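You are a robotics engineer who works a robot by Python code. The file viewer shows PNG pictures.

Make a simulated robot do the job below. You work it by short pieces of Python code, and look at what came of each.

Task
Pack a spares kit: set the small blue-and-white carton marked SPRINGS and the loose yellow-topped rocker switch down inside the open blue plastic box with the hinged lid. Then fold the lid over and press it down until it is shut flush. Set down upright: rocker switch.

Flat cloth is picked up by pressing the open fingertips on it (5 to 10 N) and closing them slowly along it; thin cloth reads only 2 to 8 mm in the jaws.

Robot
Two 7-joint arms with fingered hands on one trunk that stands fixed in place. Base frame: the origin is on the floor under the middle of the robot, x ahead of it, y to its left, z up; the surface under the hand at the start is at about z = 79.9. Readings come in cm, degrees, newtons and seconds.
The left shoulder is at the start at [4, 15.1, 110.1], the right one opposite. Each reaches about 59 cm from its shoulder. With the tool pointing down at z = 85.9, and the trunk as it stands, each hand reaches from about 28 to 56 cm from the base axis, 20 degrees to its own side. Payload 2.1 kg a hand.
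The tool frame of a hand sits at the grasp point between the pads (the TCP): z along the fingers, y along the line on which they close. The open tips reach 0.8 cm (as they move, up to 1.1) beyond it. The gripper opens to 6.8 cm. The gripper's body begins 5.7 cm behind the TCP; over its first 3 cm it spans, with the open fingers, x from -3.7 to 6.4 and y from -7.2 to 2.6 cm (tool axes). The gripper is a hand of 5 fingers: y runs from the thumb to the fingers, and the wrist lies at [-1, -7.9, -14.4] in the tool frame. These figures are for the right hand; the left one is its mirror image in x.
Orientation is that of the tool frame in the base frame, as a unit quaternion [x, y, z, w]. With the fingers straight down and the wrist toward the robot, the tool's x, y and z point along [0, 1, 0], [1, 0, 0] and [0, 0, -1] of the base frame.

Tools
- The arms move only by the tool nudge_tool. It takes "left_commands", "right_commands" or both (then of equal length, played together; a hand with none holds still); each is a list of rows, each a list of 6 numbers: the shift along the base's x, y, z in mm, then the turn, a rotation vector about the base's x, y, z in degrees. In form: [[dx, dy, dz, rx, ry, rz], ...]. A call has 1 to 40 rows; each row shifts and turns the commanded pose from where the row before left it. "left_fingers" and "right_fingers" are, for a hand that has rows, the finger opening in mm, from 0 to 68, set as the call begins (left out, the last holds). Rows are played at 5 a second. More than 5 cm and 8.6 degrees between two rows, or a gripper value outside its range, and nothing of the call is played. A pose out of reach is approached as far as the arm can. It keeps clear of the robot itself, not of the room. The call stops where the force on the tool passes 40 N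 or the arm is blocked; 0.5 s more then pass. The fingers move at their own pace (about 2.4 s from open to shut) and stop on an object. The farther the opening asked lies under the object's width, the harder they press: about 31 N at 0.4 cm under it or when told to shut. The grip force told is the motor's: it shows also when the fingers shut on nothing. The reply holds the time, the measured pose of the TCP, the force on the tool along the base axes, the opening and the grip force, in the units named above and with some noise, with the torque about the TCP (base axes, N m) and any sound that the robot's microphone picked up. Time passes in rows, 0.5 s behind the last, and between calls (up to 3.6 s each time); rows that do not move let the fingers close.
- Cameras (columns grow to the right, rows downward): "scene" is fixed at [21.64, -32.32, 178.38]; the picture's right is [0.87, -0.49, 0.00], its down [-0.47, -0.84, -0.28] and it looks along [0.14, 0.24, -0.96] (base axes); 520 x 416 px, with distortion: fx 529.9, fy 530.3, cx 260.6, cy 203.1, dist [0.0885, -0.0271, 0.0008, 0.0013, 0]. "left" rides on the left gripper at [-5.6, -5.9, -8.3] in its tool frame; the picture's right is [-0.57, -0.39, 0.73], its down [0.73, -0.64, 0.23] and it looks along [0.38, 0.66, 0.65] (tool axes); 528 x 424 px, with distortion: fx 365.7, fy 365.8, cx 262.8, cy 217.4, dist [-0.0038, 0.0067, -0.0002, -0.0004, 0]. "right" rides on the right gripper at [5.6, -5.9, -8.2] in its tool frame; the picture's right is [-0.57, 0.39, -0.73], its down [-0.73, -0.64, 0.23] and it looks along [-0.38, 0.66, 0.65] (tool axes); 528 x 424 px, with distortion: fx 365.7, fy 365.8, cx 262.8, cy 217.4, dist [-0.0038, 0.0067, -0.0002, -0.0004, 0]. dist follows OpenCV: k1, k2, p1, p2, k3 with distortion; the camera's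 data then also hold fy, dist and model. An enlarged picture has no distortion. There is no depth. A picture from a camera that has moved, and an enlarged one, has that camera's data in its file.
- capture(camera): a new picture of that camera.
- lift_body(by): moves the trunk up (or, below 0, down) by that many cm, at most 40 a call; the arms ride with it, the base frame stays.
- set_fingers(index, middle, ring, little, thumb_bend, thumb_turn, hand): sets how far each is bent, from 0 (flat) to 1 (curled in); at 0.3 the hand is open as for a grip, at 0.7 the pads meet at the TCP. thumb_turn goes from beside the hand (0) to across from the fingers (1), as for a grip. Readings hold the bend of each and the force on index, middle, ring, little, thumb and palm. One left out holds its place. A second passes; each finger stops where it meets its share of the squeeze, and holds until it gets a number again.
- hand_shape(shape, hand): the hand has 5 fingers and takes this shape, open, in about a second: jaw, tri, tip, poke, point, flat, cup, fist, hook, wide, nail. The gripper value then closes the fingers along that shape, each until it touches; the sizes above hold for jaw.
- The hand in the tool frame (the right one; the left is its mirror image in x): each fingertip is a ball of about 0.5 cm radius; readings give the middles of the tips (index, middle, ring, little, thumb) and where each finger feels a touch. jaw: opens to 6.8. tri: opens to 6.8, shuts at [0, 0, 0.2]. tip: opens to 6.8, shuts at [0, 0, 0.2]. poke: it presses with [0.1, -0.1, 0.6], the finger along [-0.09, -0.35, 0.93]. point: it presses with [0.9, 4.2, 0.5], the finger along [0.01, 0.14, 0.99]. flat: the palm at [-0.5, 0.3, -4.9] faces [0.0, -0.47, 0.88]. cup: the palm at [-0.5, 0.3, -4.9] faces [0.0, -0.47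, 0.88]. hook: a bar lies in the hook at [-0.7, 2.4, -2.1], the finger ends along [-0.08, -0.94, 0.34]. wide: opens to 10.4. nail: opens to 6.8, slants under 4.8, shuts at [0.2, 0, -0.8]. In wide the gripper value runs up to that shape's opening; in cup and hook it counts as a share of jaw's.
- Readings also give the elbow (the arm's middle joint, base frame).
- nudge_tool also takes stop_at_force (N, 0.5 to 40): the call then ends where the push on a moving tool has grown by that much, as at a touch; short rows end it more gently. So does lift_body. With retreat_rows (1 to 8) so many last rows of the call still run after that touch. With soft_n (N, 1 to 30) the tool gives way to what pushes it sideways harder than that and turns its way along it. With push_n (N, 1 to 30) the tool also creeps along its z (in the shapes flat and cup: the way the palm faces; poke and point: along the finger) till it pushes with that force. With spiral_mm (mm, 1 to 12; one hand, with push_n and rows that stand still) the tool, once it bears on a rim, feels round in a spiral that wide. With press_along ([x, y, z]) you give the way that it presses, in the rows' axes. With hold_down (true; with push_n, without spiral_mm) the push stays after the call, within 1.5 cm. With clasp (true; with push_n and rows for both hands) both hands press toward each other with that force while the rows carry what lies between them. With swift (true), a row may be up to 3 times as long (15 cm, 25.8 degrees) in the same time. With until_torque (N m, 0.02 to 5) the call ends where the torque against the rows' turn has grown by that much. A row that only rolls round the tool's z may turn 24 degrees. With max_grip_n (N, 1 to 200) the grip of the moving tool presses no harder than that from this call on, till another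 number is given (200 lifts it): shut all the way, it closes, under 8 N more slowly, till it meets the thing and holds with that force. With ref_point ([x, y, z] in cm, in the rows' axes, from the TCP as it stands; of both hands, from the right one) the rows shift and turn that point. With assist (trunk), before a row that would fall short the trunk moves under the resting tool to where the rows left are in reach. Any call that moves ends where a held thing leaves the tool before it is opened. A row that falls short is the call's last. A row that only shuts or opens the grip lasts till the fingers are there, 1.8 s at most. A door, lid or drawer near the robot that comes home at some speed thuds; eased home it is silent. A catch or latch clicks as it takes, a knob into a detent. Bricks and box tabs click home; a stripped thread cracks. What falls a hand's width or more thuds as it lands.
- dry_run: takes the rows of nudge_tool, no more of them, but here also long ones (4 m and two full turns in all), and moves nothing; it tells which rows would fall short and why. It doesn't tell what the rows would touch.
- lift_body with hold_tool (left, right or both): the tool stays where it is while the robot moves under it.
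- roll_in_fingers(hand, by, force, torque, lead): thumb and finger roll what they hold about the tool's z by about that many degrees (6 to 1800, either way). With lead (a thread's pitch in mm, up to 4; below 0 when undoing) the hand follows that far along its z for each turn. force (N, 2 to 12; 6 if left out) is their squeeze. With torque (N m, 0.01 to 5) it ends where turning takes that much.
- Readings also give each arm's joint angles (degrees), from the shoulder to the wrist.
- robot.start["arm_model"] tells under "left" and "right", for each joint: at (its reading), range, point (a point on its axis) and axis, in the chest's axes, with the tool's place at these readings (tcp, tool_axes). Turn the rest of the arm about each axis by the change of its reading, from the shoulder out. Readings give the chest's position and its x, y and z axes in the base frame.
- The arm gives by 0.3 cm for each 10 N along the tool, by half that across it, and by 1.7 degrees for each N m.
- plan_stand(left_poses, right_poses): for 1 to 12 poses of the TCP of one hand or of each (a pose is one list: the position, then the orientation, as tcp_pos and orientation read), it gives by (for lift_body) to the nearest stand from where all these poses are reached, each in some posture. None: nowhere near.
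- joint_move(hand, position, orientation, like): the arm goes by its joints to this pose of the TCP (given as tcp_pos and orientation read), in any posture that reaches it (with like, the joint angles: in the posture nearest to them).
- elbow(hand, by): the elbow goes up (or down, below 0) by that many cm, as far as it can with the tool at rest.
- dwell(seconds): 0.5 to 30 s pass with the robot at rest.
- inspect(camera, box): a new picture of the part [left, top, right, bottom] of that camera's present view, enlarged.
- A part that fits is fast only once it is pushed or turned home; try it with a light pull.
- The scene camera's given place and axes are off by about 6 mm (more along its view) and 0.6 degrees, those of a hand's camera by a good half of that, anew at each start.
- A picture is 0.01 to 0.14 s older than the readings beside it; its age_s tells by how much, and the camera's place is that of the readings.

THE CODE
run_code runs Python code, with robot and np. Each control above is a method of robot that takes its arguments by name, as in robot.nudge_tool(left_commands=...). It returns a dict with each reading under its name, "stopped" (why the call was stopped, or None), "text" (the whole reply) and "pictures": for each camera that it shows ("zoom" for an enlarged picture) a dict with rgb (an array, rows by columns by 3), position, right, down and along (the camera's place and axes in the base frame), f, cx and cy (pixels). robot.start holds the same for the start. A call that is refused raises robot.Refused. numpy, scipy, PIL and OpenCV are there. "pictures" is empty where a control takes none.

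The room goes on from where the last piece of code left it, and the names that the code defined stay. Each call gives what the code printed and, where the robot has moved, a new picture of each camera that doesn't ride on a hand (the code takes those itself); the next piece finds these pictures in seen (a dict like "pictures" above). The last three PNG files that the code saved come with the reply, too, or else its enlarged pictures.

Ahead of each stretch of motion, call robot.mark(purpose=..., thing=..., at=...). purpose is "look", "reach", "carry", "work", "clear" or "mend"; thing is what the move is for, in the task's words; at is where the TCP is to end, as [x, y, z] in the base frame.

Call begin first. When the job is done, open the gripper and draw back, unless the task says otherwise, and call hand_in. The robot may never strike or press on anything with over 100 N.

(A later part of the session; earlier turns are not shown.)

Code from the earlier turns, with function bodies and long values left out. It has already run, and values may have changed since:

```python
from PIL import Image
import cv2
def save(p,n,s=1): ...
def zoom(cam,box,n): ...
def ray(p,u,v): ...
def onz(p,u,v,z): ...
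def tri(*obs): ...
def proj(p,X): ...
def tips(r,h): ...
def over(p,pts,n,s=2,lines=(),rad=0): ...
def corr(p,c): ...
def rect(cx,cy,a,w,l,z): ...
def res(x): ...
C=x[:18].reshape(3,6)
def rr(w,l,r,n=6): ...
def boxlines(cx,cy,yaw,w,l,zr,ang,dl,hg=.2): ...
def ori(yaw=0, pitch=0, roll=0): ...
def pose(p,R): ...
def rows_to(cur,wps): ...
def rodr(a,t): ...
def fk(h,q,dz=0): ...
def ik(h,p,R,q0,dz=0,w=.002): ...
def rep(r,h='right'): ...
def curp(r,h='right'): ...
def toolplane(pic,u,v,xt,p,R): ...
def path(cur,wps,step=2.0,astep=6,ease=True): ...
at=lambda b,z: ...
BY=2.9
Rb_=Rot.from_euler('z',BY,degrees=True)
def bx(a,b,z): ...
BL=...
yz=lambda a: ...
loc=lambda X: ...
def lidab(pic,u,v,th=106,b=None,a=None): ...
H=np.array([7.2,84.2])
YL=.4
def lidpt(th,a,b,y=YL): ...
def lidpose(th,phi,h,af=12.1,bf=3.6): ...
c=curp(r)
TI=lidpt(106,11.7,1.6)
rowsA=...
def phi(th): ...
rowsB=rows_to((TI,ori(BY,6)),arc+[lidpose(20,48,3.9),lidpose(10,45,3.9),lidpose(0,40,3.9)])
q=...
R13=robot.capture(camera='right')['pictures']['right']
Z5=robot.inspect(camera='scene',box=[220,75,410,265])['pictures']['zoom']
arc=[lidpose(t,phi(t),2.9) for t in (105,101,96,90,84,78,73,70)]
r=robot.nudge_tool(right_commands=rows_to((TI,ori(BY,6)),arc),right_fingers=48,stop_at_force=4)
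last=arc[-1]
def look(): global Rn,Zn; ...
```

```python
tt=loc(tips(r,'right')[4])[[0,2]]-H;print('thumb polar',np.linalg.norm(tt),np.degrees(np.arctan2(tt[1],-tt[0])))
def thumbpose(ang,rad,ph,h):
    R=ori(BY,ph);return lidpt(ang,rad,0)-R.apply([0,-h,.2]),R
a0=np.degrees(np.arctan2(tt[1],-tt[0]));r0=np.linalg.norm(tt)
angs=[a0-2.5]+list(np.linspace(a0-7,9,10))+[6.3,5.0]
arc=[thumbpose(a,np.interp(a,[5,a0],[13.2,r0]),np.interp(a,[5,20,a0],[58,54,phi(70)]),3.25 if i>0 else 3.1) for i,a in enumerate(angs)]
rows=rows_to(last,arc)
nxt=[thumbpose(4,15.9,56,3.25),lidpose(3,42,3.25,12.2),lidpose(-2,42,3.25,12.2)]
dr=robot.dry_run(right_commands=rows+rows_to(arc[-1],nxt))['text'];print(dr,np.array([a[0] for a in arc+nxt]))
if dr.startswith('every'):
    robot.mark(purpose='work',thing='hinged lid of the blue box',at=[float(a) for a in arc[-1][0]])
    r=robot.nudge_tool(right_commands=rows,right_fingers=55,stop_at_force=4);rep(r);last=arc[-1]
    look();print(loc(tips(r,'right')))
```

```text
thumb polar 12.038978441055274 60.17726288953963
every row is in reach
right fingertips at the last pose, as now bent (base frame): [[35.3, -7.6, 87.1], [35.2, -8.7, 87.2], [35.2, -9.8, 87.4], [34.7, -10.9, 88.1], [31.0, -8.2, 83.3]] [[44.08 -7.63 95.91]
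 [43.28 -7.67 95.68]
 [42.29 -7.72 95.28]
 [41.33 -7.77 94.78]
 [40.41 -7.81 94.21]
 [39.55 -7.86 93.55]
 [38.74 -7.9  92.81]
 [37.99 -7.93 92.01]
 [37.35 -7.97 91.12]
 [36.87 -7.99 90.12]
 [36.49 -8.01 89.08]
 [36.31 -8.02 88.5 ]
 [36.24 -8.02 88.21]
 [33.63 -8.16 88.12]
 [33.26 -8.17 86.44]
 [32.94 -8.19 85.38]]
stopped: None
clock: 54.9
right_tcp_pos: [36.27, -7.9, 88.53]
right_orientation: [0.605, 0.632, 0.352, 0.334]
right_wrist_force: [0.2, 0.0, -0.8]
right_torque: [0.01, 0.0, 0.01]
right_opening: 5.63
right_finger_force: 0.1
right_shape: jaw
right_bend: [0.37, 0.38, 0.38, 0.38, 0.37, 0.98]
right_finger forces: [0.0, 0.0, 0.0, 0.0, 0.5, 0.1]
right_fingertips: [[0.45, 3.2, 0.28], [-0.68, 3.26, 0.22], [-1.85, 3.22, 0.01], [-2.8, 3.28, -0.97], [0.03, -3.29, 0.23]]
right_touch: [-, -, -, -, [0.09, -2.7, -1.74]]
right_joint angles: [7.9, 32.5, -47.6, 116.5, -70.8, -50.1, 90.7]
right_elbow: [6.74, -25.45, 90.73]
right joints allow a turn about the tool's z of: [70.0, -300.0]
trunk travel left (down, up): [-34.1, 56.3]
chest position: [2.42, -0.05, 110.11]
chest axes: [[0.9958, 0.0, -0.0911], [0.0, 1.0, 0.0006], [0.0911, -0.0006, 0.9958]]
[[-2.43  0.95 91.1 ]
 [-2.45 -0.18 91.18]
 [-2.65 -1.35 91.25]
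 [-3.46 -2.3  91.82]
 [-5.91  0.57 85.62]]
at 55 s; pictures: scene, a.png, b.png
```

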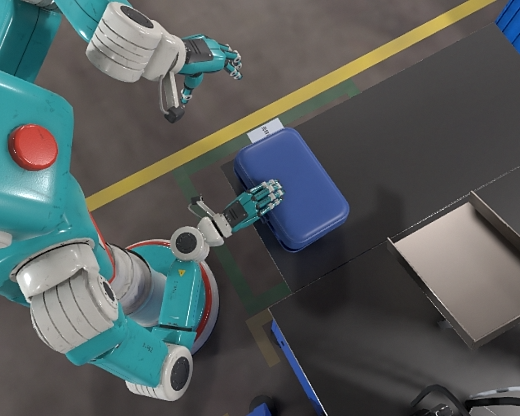

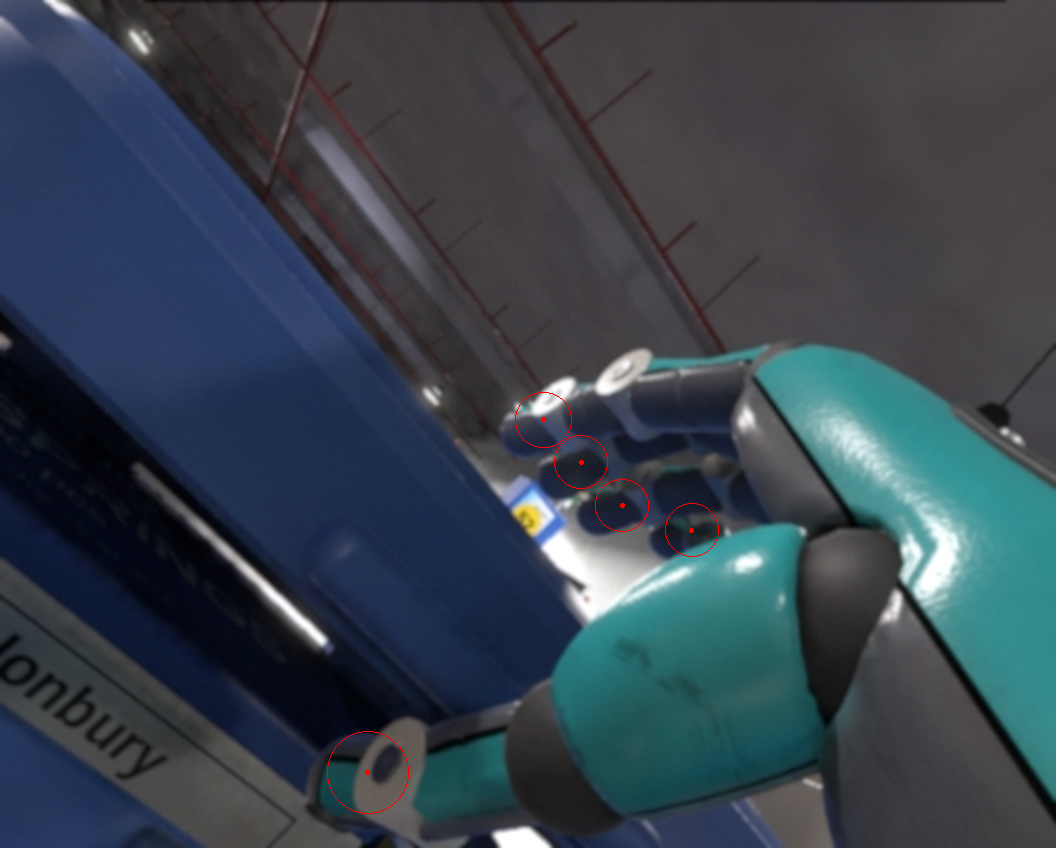

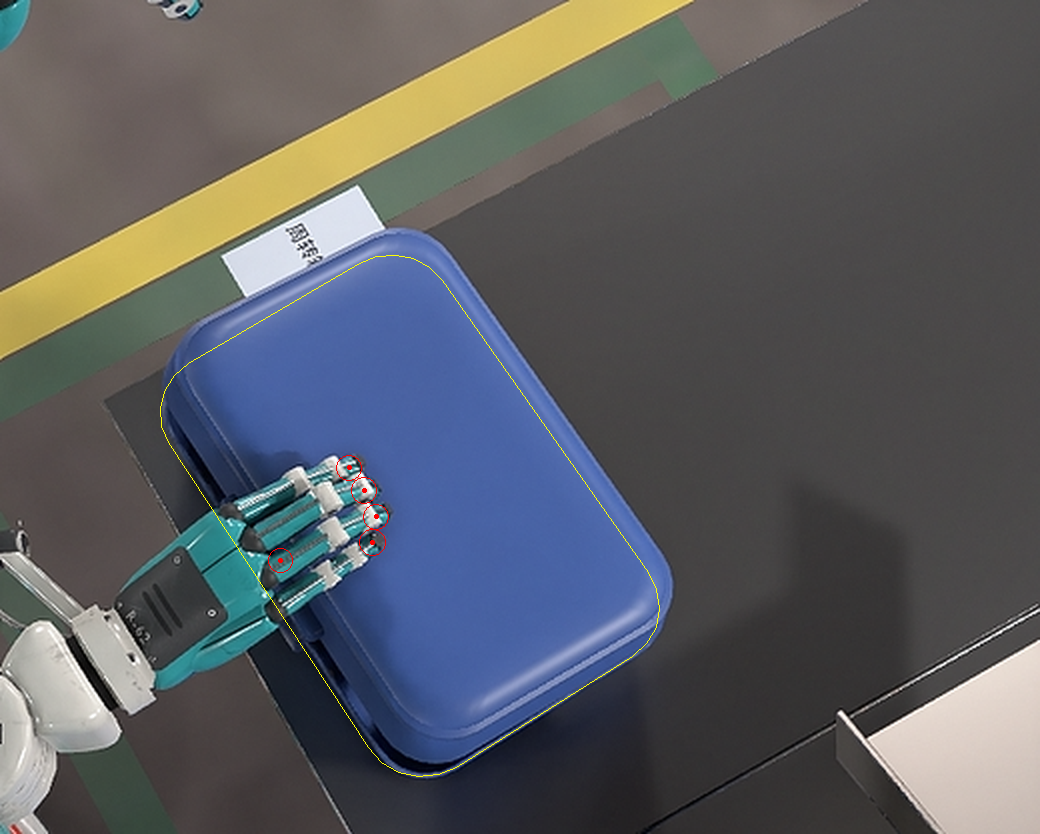

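```python
wp=[thumbpose(4.4,14.0,58,3.25),thumbpose(3.8,14.8,58,3.25),thumbpose(3.3,15.5,57,3.25),thumbpose(3,16.1,55,3.25),thumbpose(2,16.6,51,3.25),thumbpose(1.2,16.8,46,3.25)]
RP=ori(BY,42);pp=lambda z:(bx(-4.9,YL+.1,z)-RP.apply([0,3.25,.25]),RP)
wp+=[pp(z) for z in (88.7,88.3,88.0,87.7,87.4,87.1,86.8)]
print(np.array([loc(w[0]+w[1].apply([0,-3.29,.23])) for w in wp]))
robot.mark(purpose='work',thing='hinged lid of the blue box',at=[float(a) for a in pp(87.8)[0]])
r=robot.nudge_tool(right_commands=rows_to(last,wp),stop_at_force=4);rep(r)
look();print(loc(tips(r,'right')))
```

```text
[[-6.75  0.4  85.22]
 [-7.56  0.4  85.13]
 [-8.27  0.4  85.04]
 [-8.88  0.4  84.99]
 [-9.39  0.4  84.73]
 [-9.6   0.4  84.5 ]
 [-9.77  0.5  84.34]
 [-9.77  0.5  83.94]
 [-9.77  0.5  83.64]
 [-9.77  0.5  83.34]
 [-9.77  0.5  83.04]
 [-9.77  0.5  82.74]
 [-9.77  0.5  82.44]]
stopped: stopped in row 13 (right hand): the force on the tool changed by as much as was asked; the commanded pose now lies on the row's line, as far along as the tool got
clock: 58.4
right_tcp_pos: [33.29, -7.97, 85.55]
right_orientation: [0.645, 0.674, 0.262, 0.247]
right_wrist_force: [0.3, 0.3, 3.5]
right_torque: [0.01, -0.1, -0.01]
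right_opening: 5.61
right_finger_force: 0.1
right_shape: jaw
right_bend: [0.37, 0.37, 0.38, 0.38, 0.37, 0.98]
right_finger forces: [1.3, 1.8, 0.1, 0.1, 0.0, 0.0]
right_fingertips: [[0.36, 3.33, 0.16], [-0.87, 3.33, 0.27], [-1.85, 3.22, 0.01], [-2.8, 3.28, -0.97], [0.03, -3.29, 0.23]]
right_touch: [[0.4, 3.07, 0.47], [-0.83, 3.1, 0.53], -, -, -]
right_joint angles: [3.8, 34.7, -47.2, 125.0, -50.3, -55.6, 74.3]
right_elbow: [5.34, -26.06, 90.99]
right joints allow a turn about the tool's z of: [60.0, -320.0]
trunk travel left (down, up): [-34.1, 56.3]
chest position: [2.39, -0.04, 110.11]
chest axes: [[0.9959, 0.0001, -0.0908], [0.0, 1.0, 0.0005], [0.0908, -0.0005, 0.9959]]
heard: click
stopped in row 13 (right hand): the force on the tool changed by as much as was asked; the commanded pose now lies on the row's line, as far along as the tool got
[[-4.76  0.94 87.67]
 [-4.7  -0.29 87.58]
 [-4.96 -1.27 87.7 ]
 [-5.57 -2.22 88.46]
 [-9.62  0.65 83.17]]
at 58 s; pictures: scene, a.png, b.png
```

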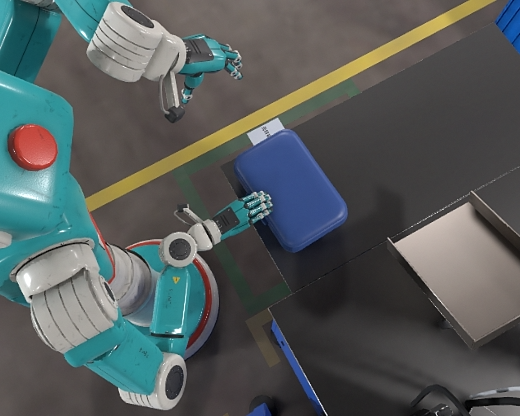

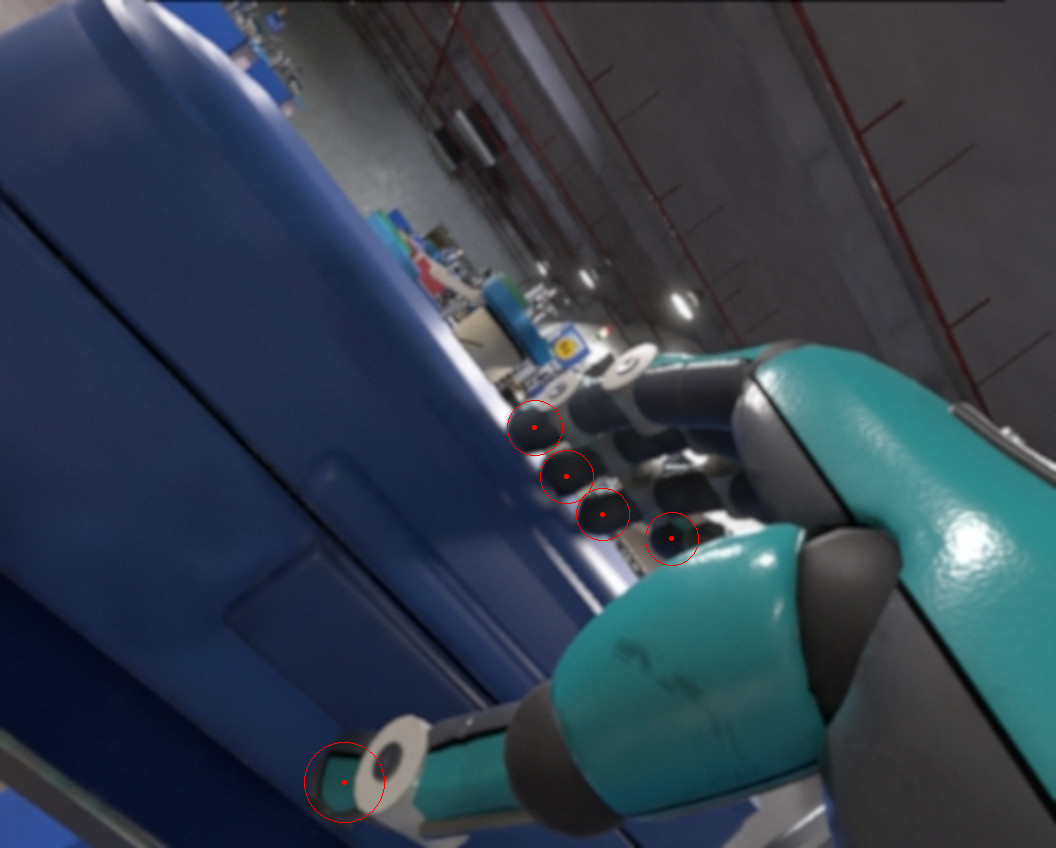

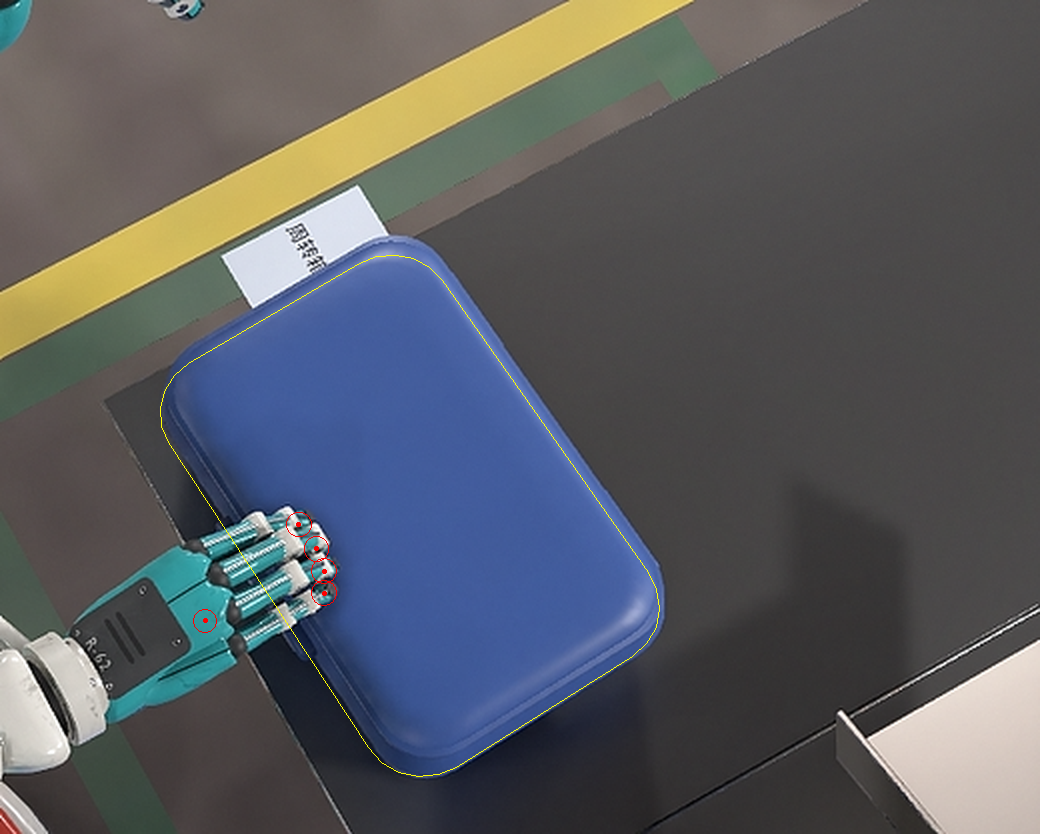

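```python
def seam(n):
    z=robot.inspect(camera='right',box=[0,80,270,380])['pictures']['zoom']
    Image.fromarray((255*(z['rgb']/255.)**.6).astype('uint8')).resize((1056,850),Image.LANCZOS).save(n);return z
Za=seam('a.png')
robot.mark(purpose='work',thing='hinged lid of the blue box',at=[33.3,-8.0,85.2])
r=robot.nudge_tool(right_commands=[[0,0,-1.5,0,0,0]]*6,stop_at_force=10);rep(r)
Zb_=seam('b.png');print(loc(tips(r,'right')))
```

```text
stopped: stopped in row 6 (right hand): the force on the tool changed by as much as was asked; the commanded pose now lies on the row's line, as far along as the tool got
clock: 60.2
right_tcp_pos: [33.16, -8.01, 85.53]
right_orientation: [0.643, 0.672, 0.265, 0.256]
right_wrist_force: [2.7, -0.1, 9.3]
right_torque: [-0.01, -0.21, -0.01]
right_opening: 5.48
right_finger_force: 0.1
right_shape: jaw
right_bend: [0.38, 0.37, 0.39, 0.38, 0.37, 0.98]
right_finger forces: [3.7, 5.0, 0.6, 0.1, 0.0, 0.0]
right_fingertips: [[0.37, 3.21, 0.18], [-0.68, 3.35, 0.34], [-1.79, 3.08, 0.03], [-2.8, 3.28, -0.97], [0.03, -3.29, 0.23]]
right_touch: [[0.39, 3.01, 0.45], [-0.73, 3.35, 0.53], [-1.81, 2.91, 0.25], -, -]
right_joint angles: [3.3, 34.3, -47.0, 124.4, -52.0, -54.9, 75.0]
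right_elbow: [5.03, -26.08, 91.13]
right joints allow a turn about the tool's z of: [60.0, -320.0]
trunk travel left (down, up): [-34.1, 56.3]
chest position: [2.33, -0.08, 110.14]
chest axes: [[0.9959, 0.0001, -0.0906], [-0.0001, 1.0, 0.0004], [0.0906, -0.0003, 0.9959]]
stopped in row 6 (right hand): the force on the tool changed by as much as was asked; the commanded pose now lies on the row's line, as far along as the tool got
[[-5.01  0.93 87.6 ]
 [-4.8  -0.13 87.58]
 [-5.22 -1.23 87.62]
 [-5.77 -2.24 88.49]
 [-9.71  0.61 83.11]]
at 60 s; pictures: scene, a.png, b.png
```

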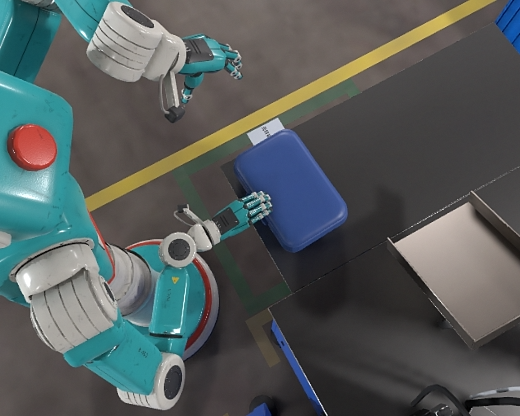

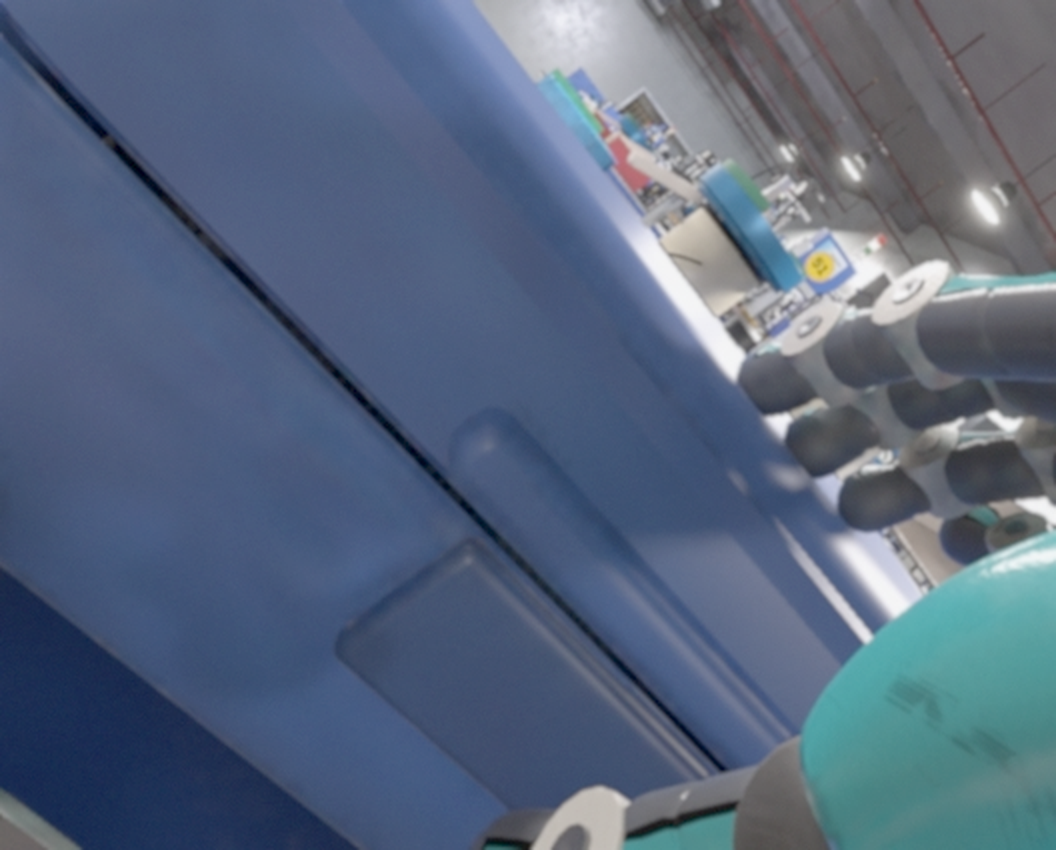

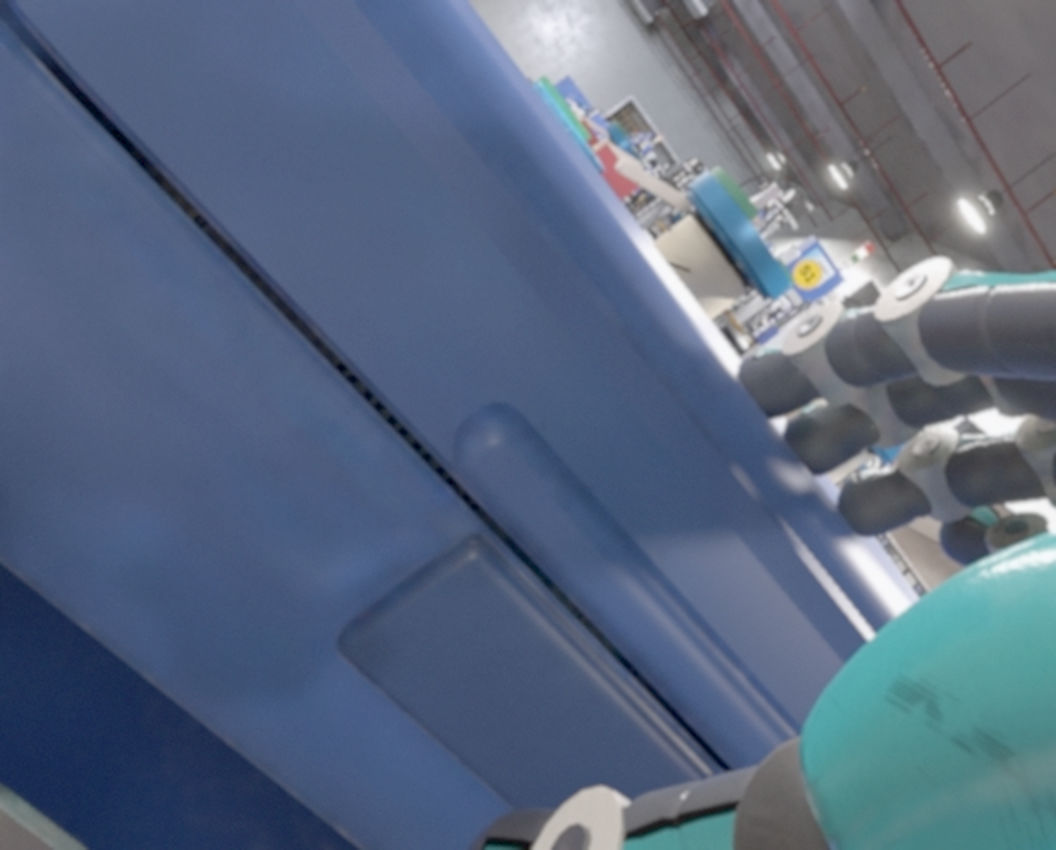

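```python
z=robot.inspect(camera='scene',box=[275,200,355,260])['pictures']['zoom']
Image.fromarray((255*(z['rgb']/255.)**.7).astype('uint8')).resize((1040,834),Image.LANCZOS).save('a.png')
def onlocx(pic,u,v,xl):
    o,d=ray(pic,u,v);o=loc(o);d=Rb_.inv().apply(d);return o+d*(xl-o[0])/d[0]
zc=corr(Zb_,C[1]);print(onlocx(zc,300/2,316/2,-6.95),onlocx(zc,293/2,325/2,-6.95),loc(zc['position']))
```

```text
[-6.95  5.26 84.33] [-6.95  5.24 84.23] [-17.18   6.04  87.63]
at 60 s; pictures: a.png
```

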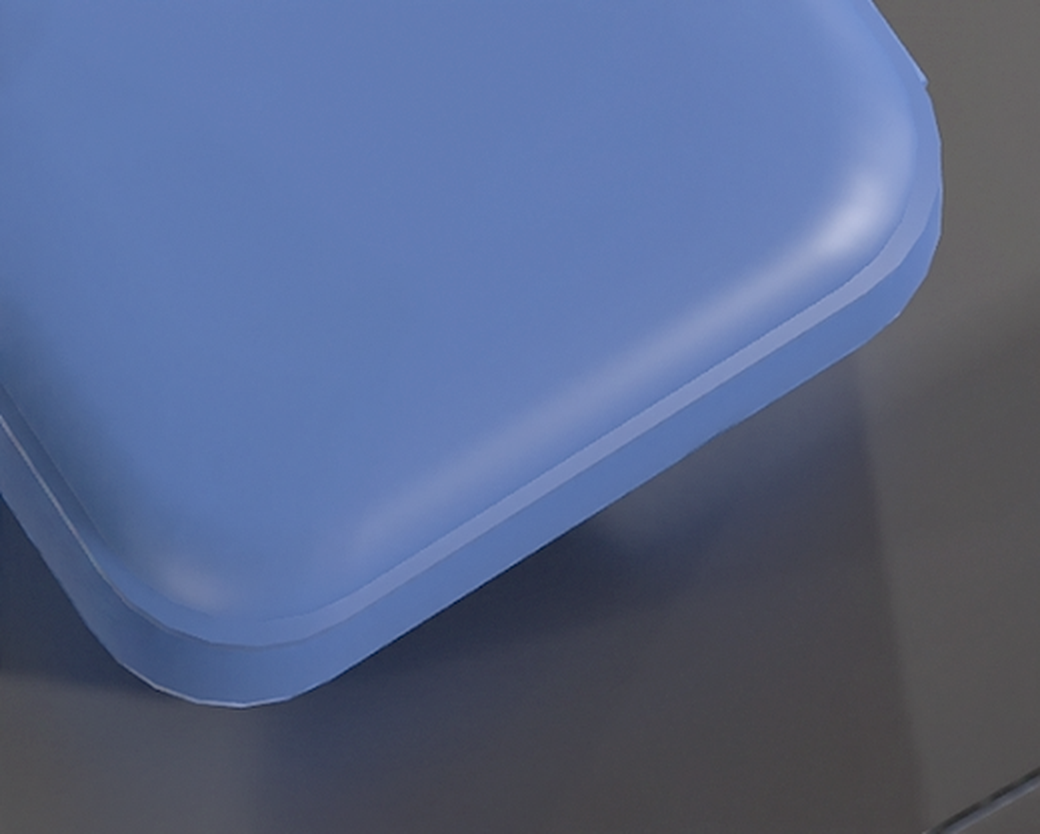

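```python
z_pressed=z
c=curp(r);E=np.array([29.5,-12,97.])
rows=path(c,[(c[0]+[-.4,0,3],c[1],1.5),(E,ori(BY,36),2.8)])
dr=robot.dry_run(right_commands=rows)['text'];print(dr)
if dr.startswith('every'):
    robot.mark(purpose='clear',thing='hinged lid of the blue box',at=[float(a) for a in E])
    r=robot.nudge_tool(right_commands=rows,right_fingers=68);rep(r)
    z=robot.inspect(camera='scene',box=[275,200,355,260])['pictures']['zoom']
    Image.fromarray((255*(z['rgb']/255.)**.7).astype('uint8')).resize((1040,834),Image.LANCZOS).save('c.png')
    look()
    g=lambda a:cv2.cvtColor(a['rgb'],cv2.COLOR_RGB2GRAY).astype('float32')[270:345,40:240]
    print(cv2.findTransformECC(g(z_pressed),g(z),np.eye(2,3,dtype='float32'),cv2.MOTION_TRANSLATION))
```

```text
right hand would fall short: row 5, 6, 7 (row 5: joint 4 at its end (1 is at the shoulder); short by 1.3 cm and 1.0 degrees; the last pose is in reach with the trunk moved by 10.0 cm; with assist the robot looks for a place from which the rows are in reach)
right fingertips at the last pose, as now bent (base frame): [[32.2, -11.5, 98.5], [32.4, -12.5, 98.4], [32.2, -13.7, 98.6], [31.8, -14.7, 99.5], [27.0, -12.1, 94.7]]
at 60 s; pictures: scene
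```

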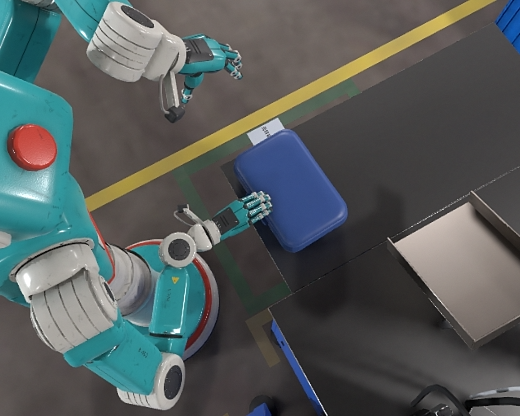

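```python
E=np.array([33,-13,99.])
rows=path(c,[(c[0]+[-.1,0,3],c[1],1.5),(E,ori(BY,18),2.6)],astep=5)
dr=robot.dry_run(right_commands=rows)['text'];print(dr)
if dr.startswith('every'):
    robot.mark(purpose='clear',thing='hinged lid of the blue box',at=[float(a) for a in E])
    r=robot.nudge_tool(right_commands=rows,right_fingers=68);rep(r)
    z=robot.inspect(camera='scene',box=[275,200,355,260])['pictures']['zoom']
    Image.fromarray((255*(z['rgb']/255.)**.7).astype('uint8')).resize((1040,834),Image.LANCZOS).save('c.png')
    look()
    g=lambda a:cv2.cvtColor(a['rgb'],cv2.COLOR_RGB2GRAY).astype('float32')[270:345,40:240]
    print(cv2.findTransformECC(g(z_pressed),g(z),np.eye(2,3,dtype='float32'),cv2.MOTION_TRANSLATION))
```

```text
right hand would fall short: row 6, 7, 8, 9 (row 6: joint 4 at its end (1 is at the shoulder); short by 1.1 cm and 2.0 degrees; the last pose is in reach with the trunk moved by 5.0 cm; with assist the robot looks for a place from which the rows are in reach)
right fingertips at the last pose, as now bent (base frame): [[36.1, -12.5, 99.5], [36.3, -13.6, 99.5], [36.1, -14.7, 99.7], [36.0, -15.7, 100.7], [29.9, -13.2, 97.6]]
at 60 s; pictures: scene
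```

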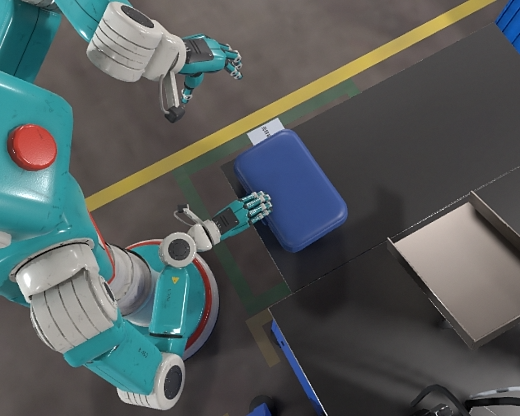

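```python
for E,Re in [([35.5,-23,98.],ori(-4,15)),([37,-23,98.],ori(0,20)),([39,-18,99.],ori(0,20))]:
    rows=path(c,[(c[0]+[0,0,3],c[1],1.5),(c[0]+[1.0,-3.5,7],ori(2,33),2.2),(E,Re,3)],astep=5)
    dr=robot.dry_run(right_commands=rows)['text'];print(E,dr)
    if dr.startswith('every'):break
if dr.startswith('every'):
    robot.mark(purpose='clear',thing='hinged lid of the blue box',at=[float(a) for a in E])
    r=robot.nudge_tool(right_commands=rows,right_fingers=68);rep(r)
    z=robot.inspect(camera='scene',box=[275,200,355,260])['pictures']['zoom']
    Image.fromarray((255*(z['rgb']/255.)**.7).astype('uint8')).resize((1040,834),Image.LANCZOS).save('c.png')
    look()
    g=lambda a:cv2.cvtColor(a['rgb'],cv2.COLOR_RGB2GRAY).astype('float32')[270:345,40:240]
    print(cv2.findTransformECC(g(z_pressed),g(z),np.eye(2,3,dtype='float32'),cv2.MOTION_TRANSLATION))
```

```text
[35.5, -23, 98.0] every row is in reach
right fingertips at the last pose, as now bent (base frame): [[38.7, -22.8, 98.4], [38.8, -23.9, 98.3], [38.4, -25.0, 98.5], [38.3, -26.0, 99.5], [32.4, -22.8, 96.8]]
stopped: None
clock: 63.4
right_tcp_pos: [35.61, -23.04, 97.84]
right_orientation: [0.726, 0.677, 0.088, 0.086]
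right_wrist_force: [0.6, 0.1, -0.1]
right_torque: [0.04, -0.01, 0.01]
right_opening: 6.51
right_finger_force: 0.1
right_shape: jaw
right_bend: [0.3, 0.3, 0.3, 0.31, 0.33, 0.98]
right_finger forces: [0.1, 0.0, 0.0, 0.0, 0.1, 0.0]
right_fingertips: [[0.42, 3.77, 0.18], [-0.82, 3.89, 0.3], [-1.75, 3.87, 0.03], [-2.78, 3.68, -1.25], [-0.1, -3.96, 0.06]]
right_joint angles: [23.8, 69.1, -9.6, 133.0, 43.7, -75.7, 48.6]
right_elbow: [9.13, -35.37, 102.85]
right joints allow a turn about the tool's z of: [110.0, -220.0]
trunk travel left (down, up): [-34.1, 56.3]
chest position: [2.36, -0.1, 110.31]
chest axes: [[0.9958, 0.0001, -0.0912], [0.0, 1.0, 0.0014], [0.0912, -0.0014, 0.9958]]
Traceback (most recent call last):
  File "code42", line 13, in <module>
    print(cv2.findTransformECC(g(z_pressed),g(z),np.eye(2,3,dtype='float32'),cv2.MOTION_TRANSLATION))
          ~~~~~~~~~~~~~~~~~~~~^^^^^^^^^^^^^^^^^^^^^^^^^^^^^^^^^^^^^^^^^^^^^^^^^^^^^^^^^^^^^^^^^^^^^^
cv2.error: OpenCV(4.12.0) /io/opencv/modules/video/src/ecc.cpp:589: error: (-7:Iterations do not converge) The algorithm stopped before its convergence. The correlation is going to be minimized. Images may be uncorrelated or non-overlapped in function 'findTransformECC'
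at 63 s; pictures: scene, c.png, a.png, b.png
```

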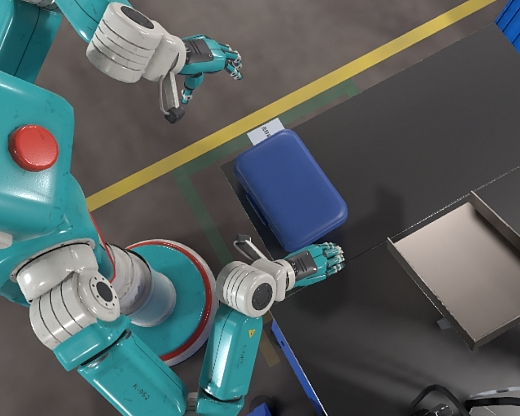

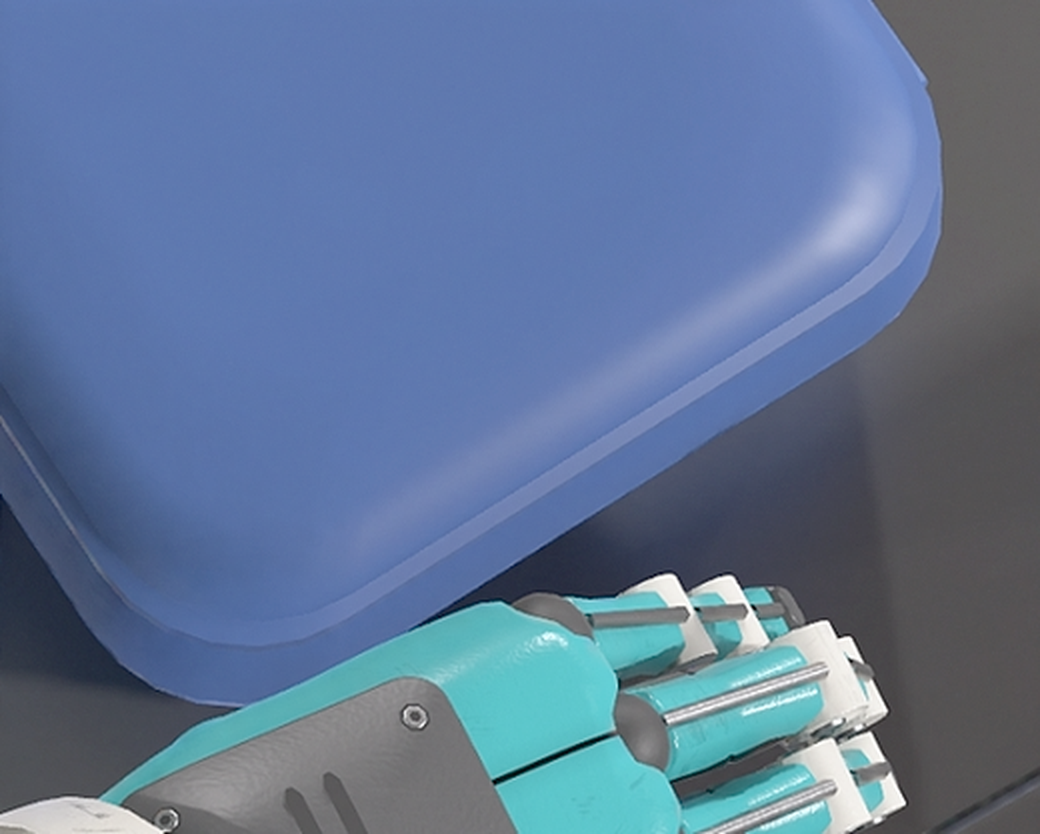

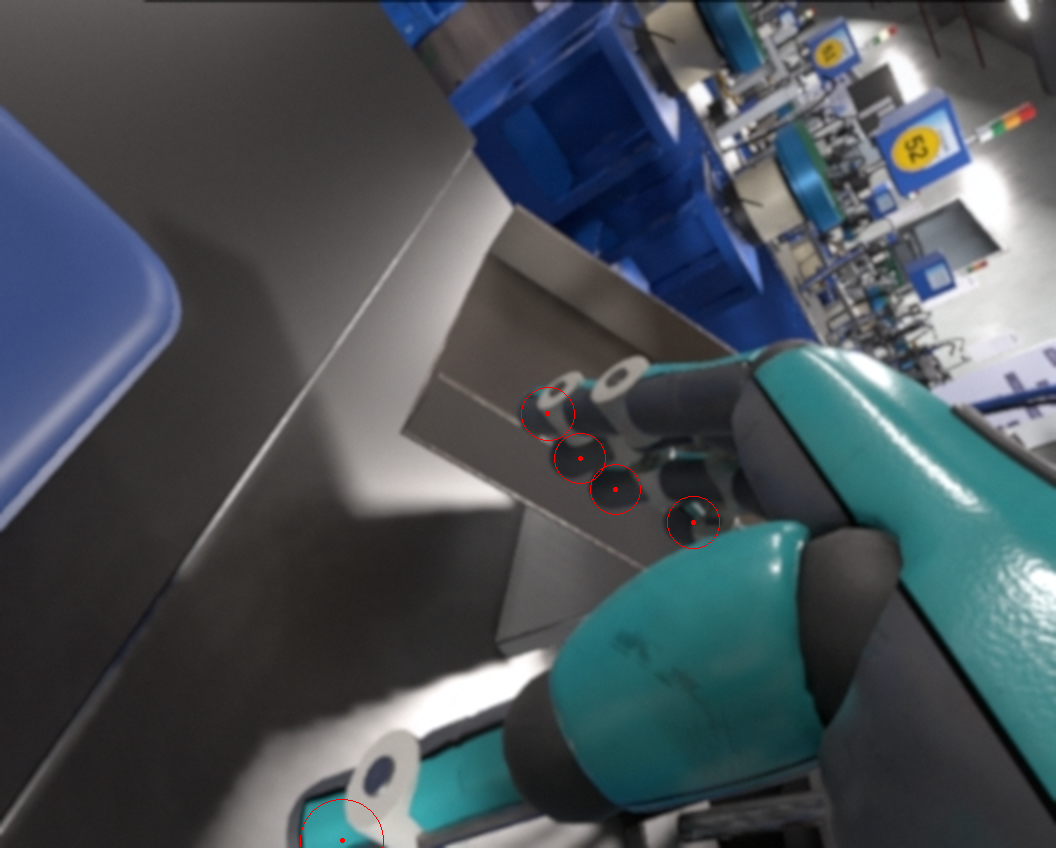

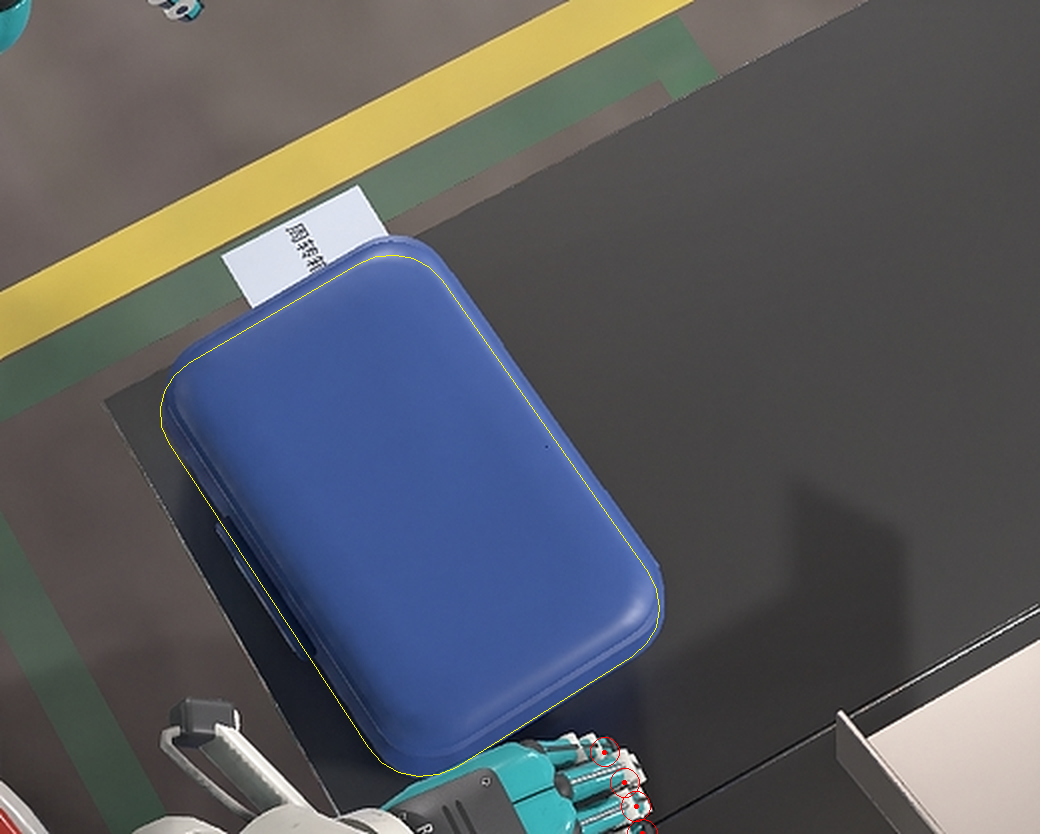

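Request:
hand_in()

```text
Handed in.
```

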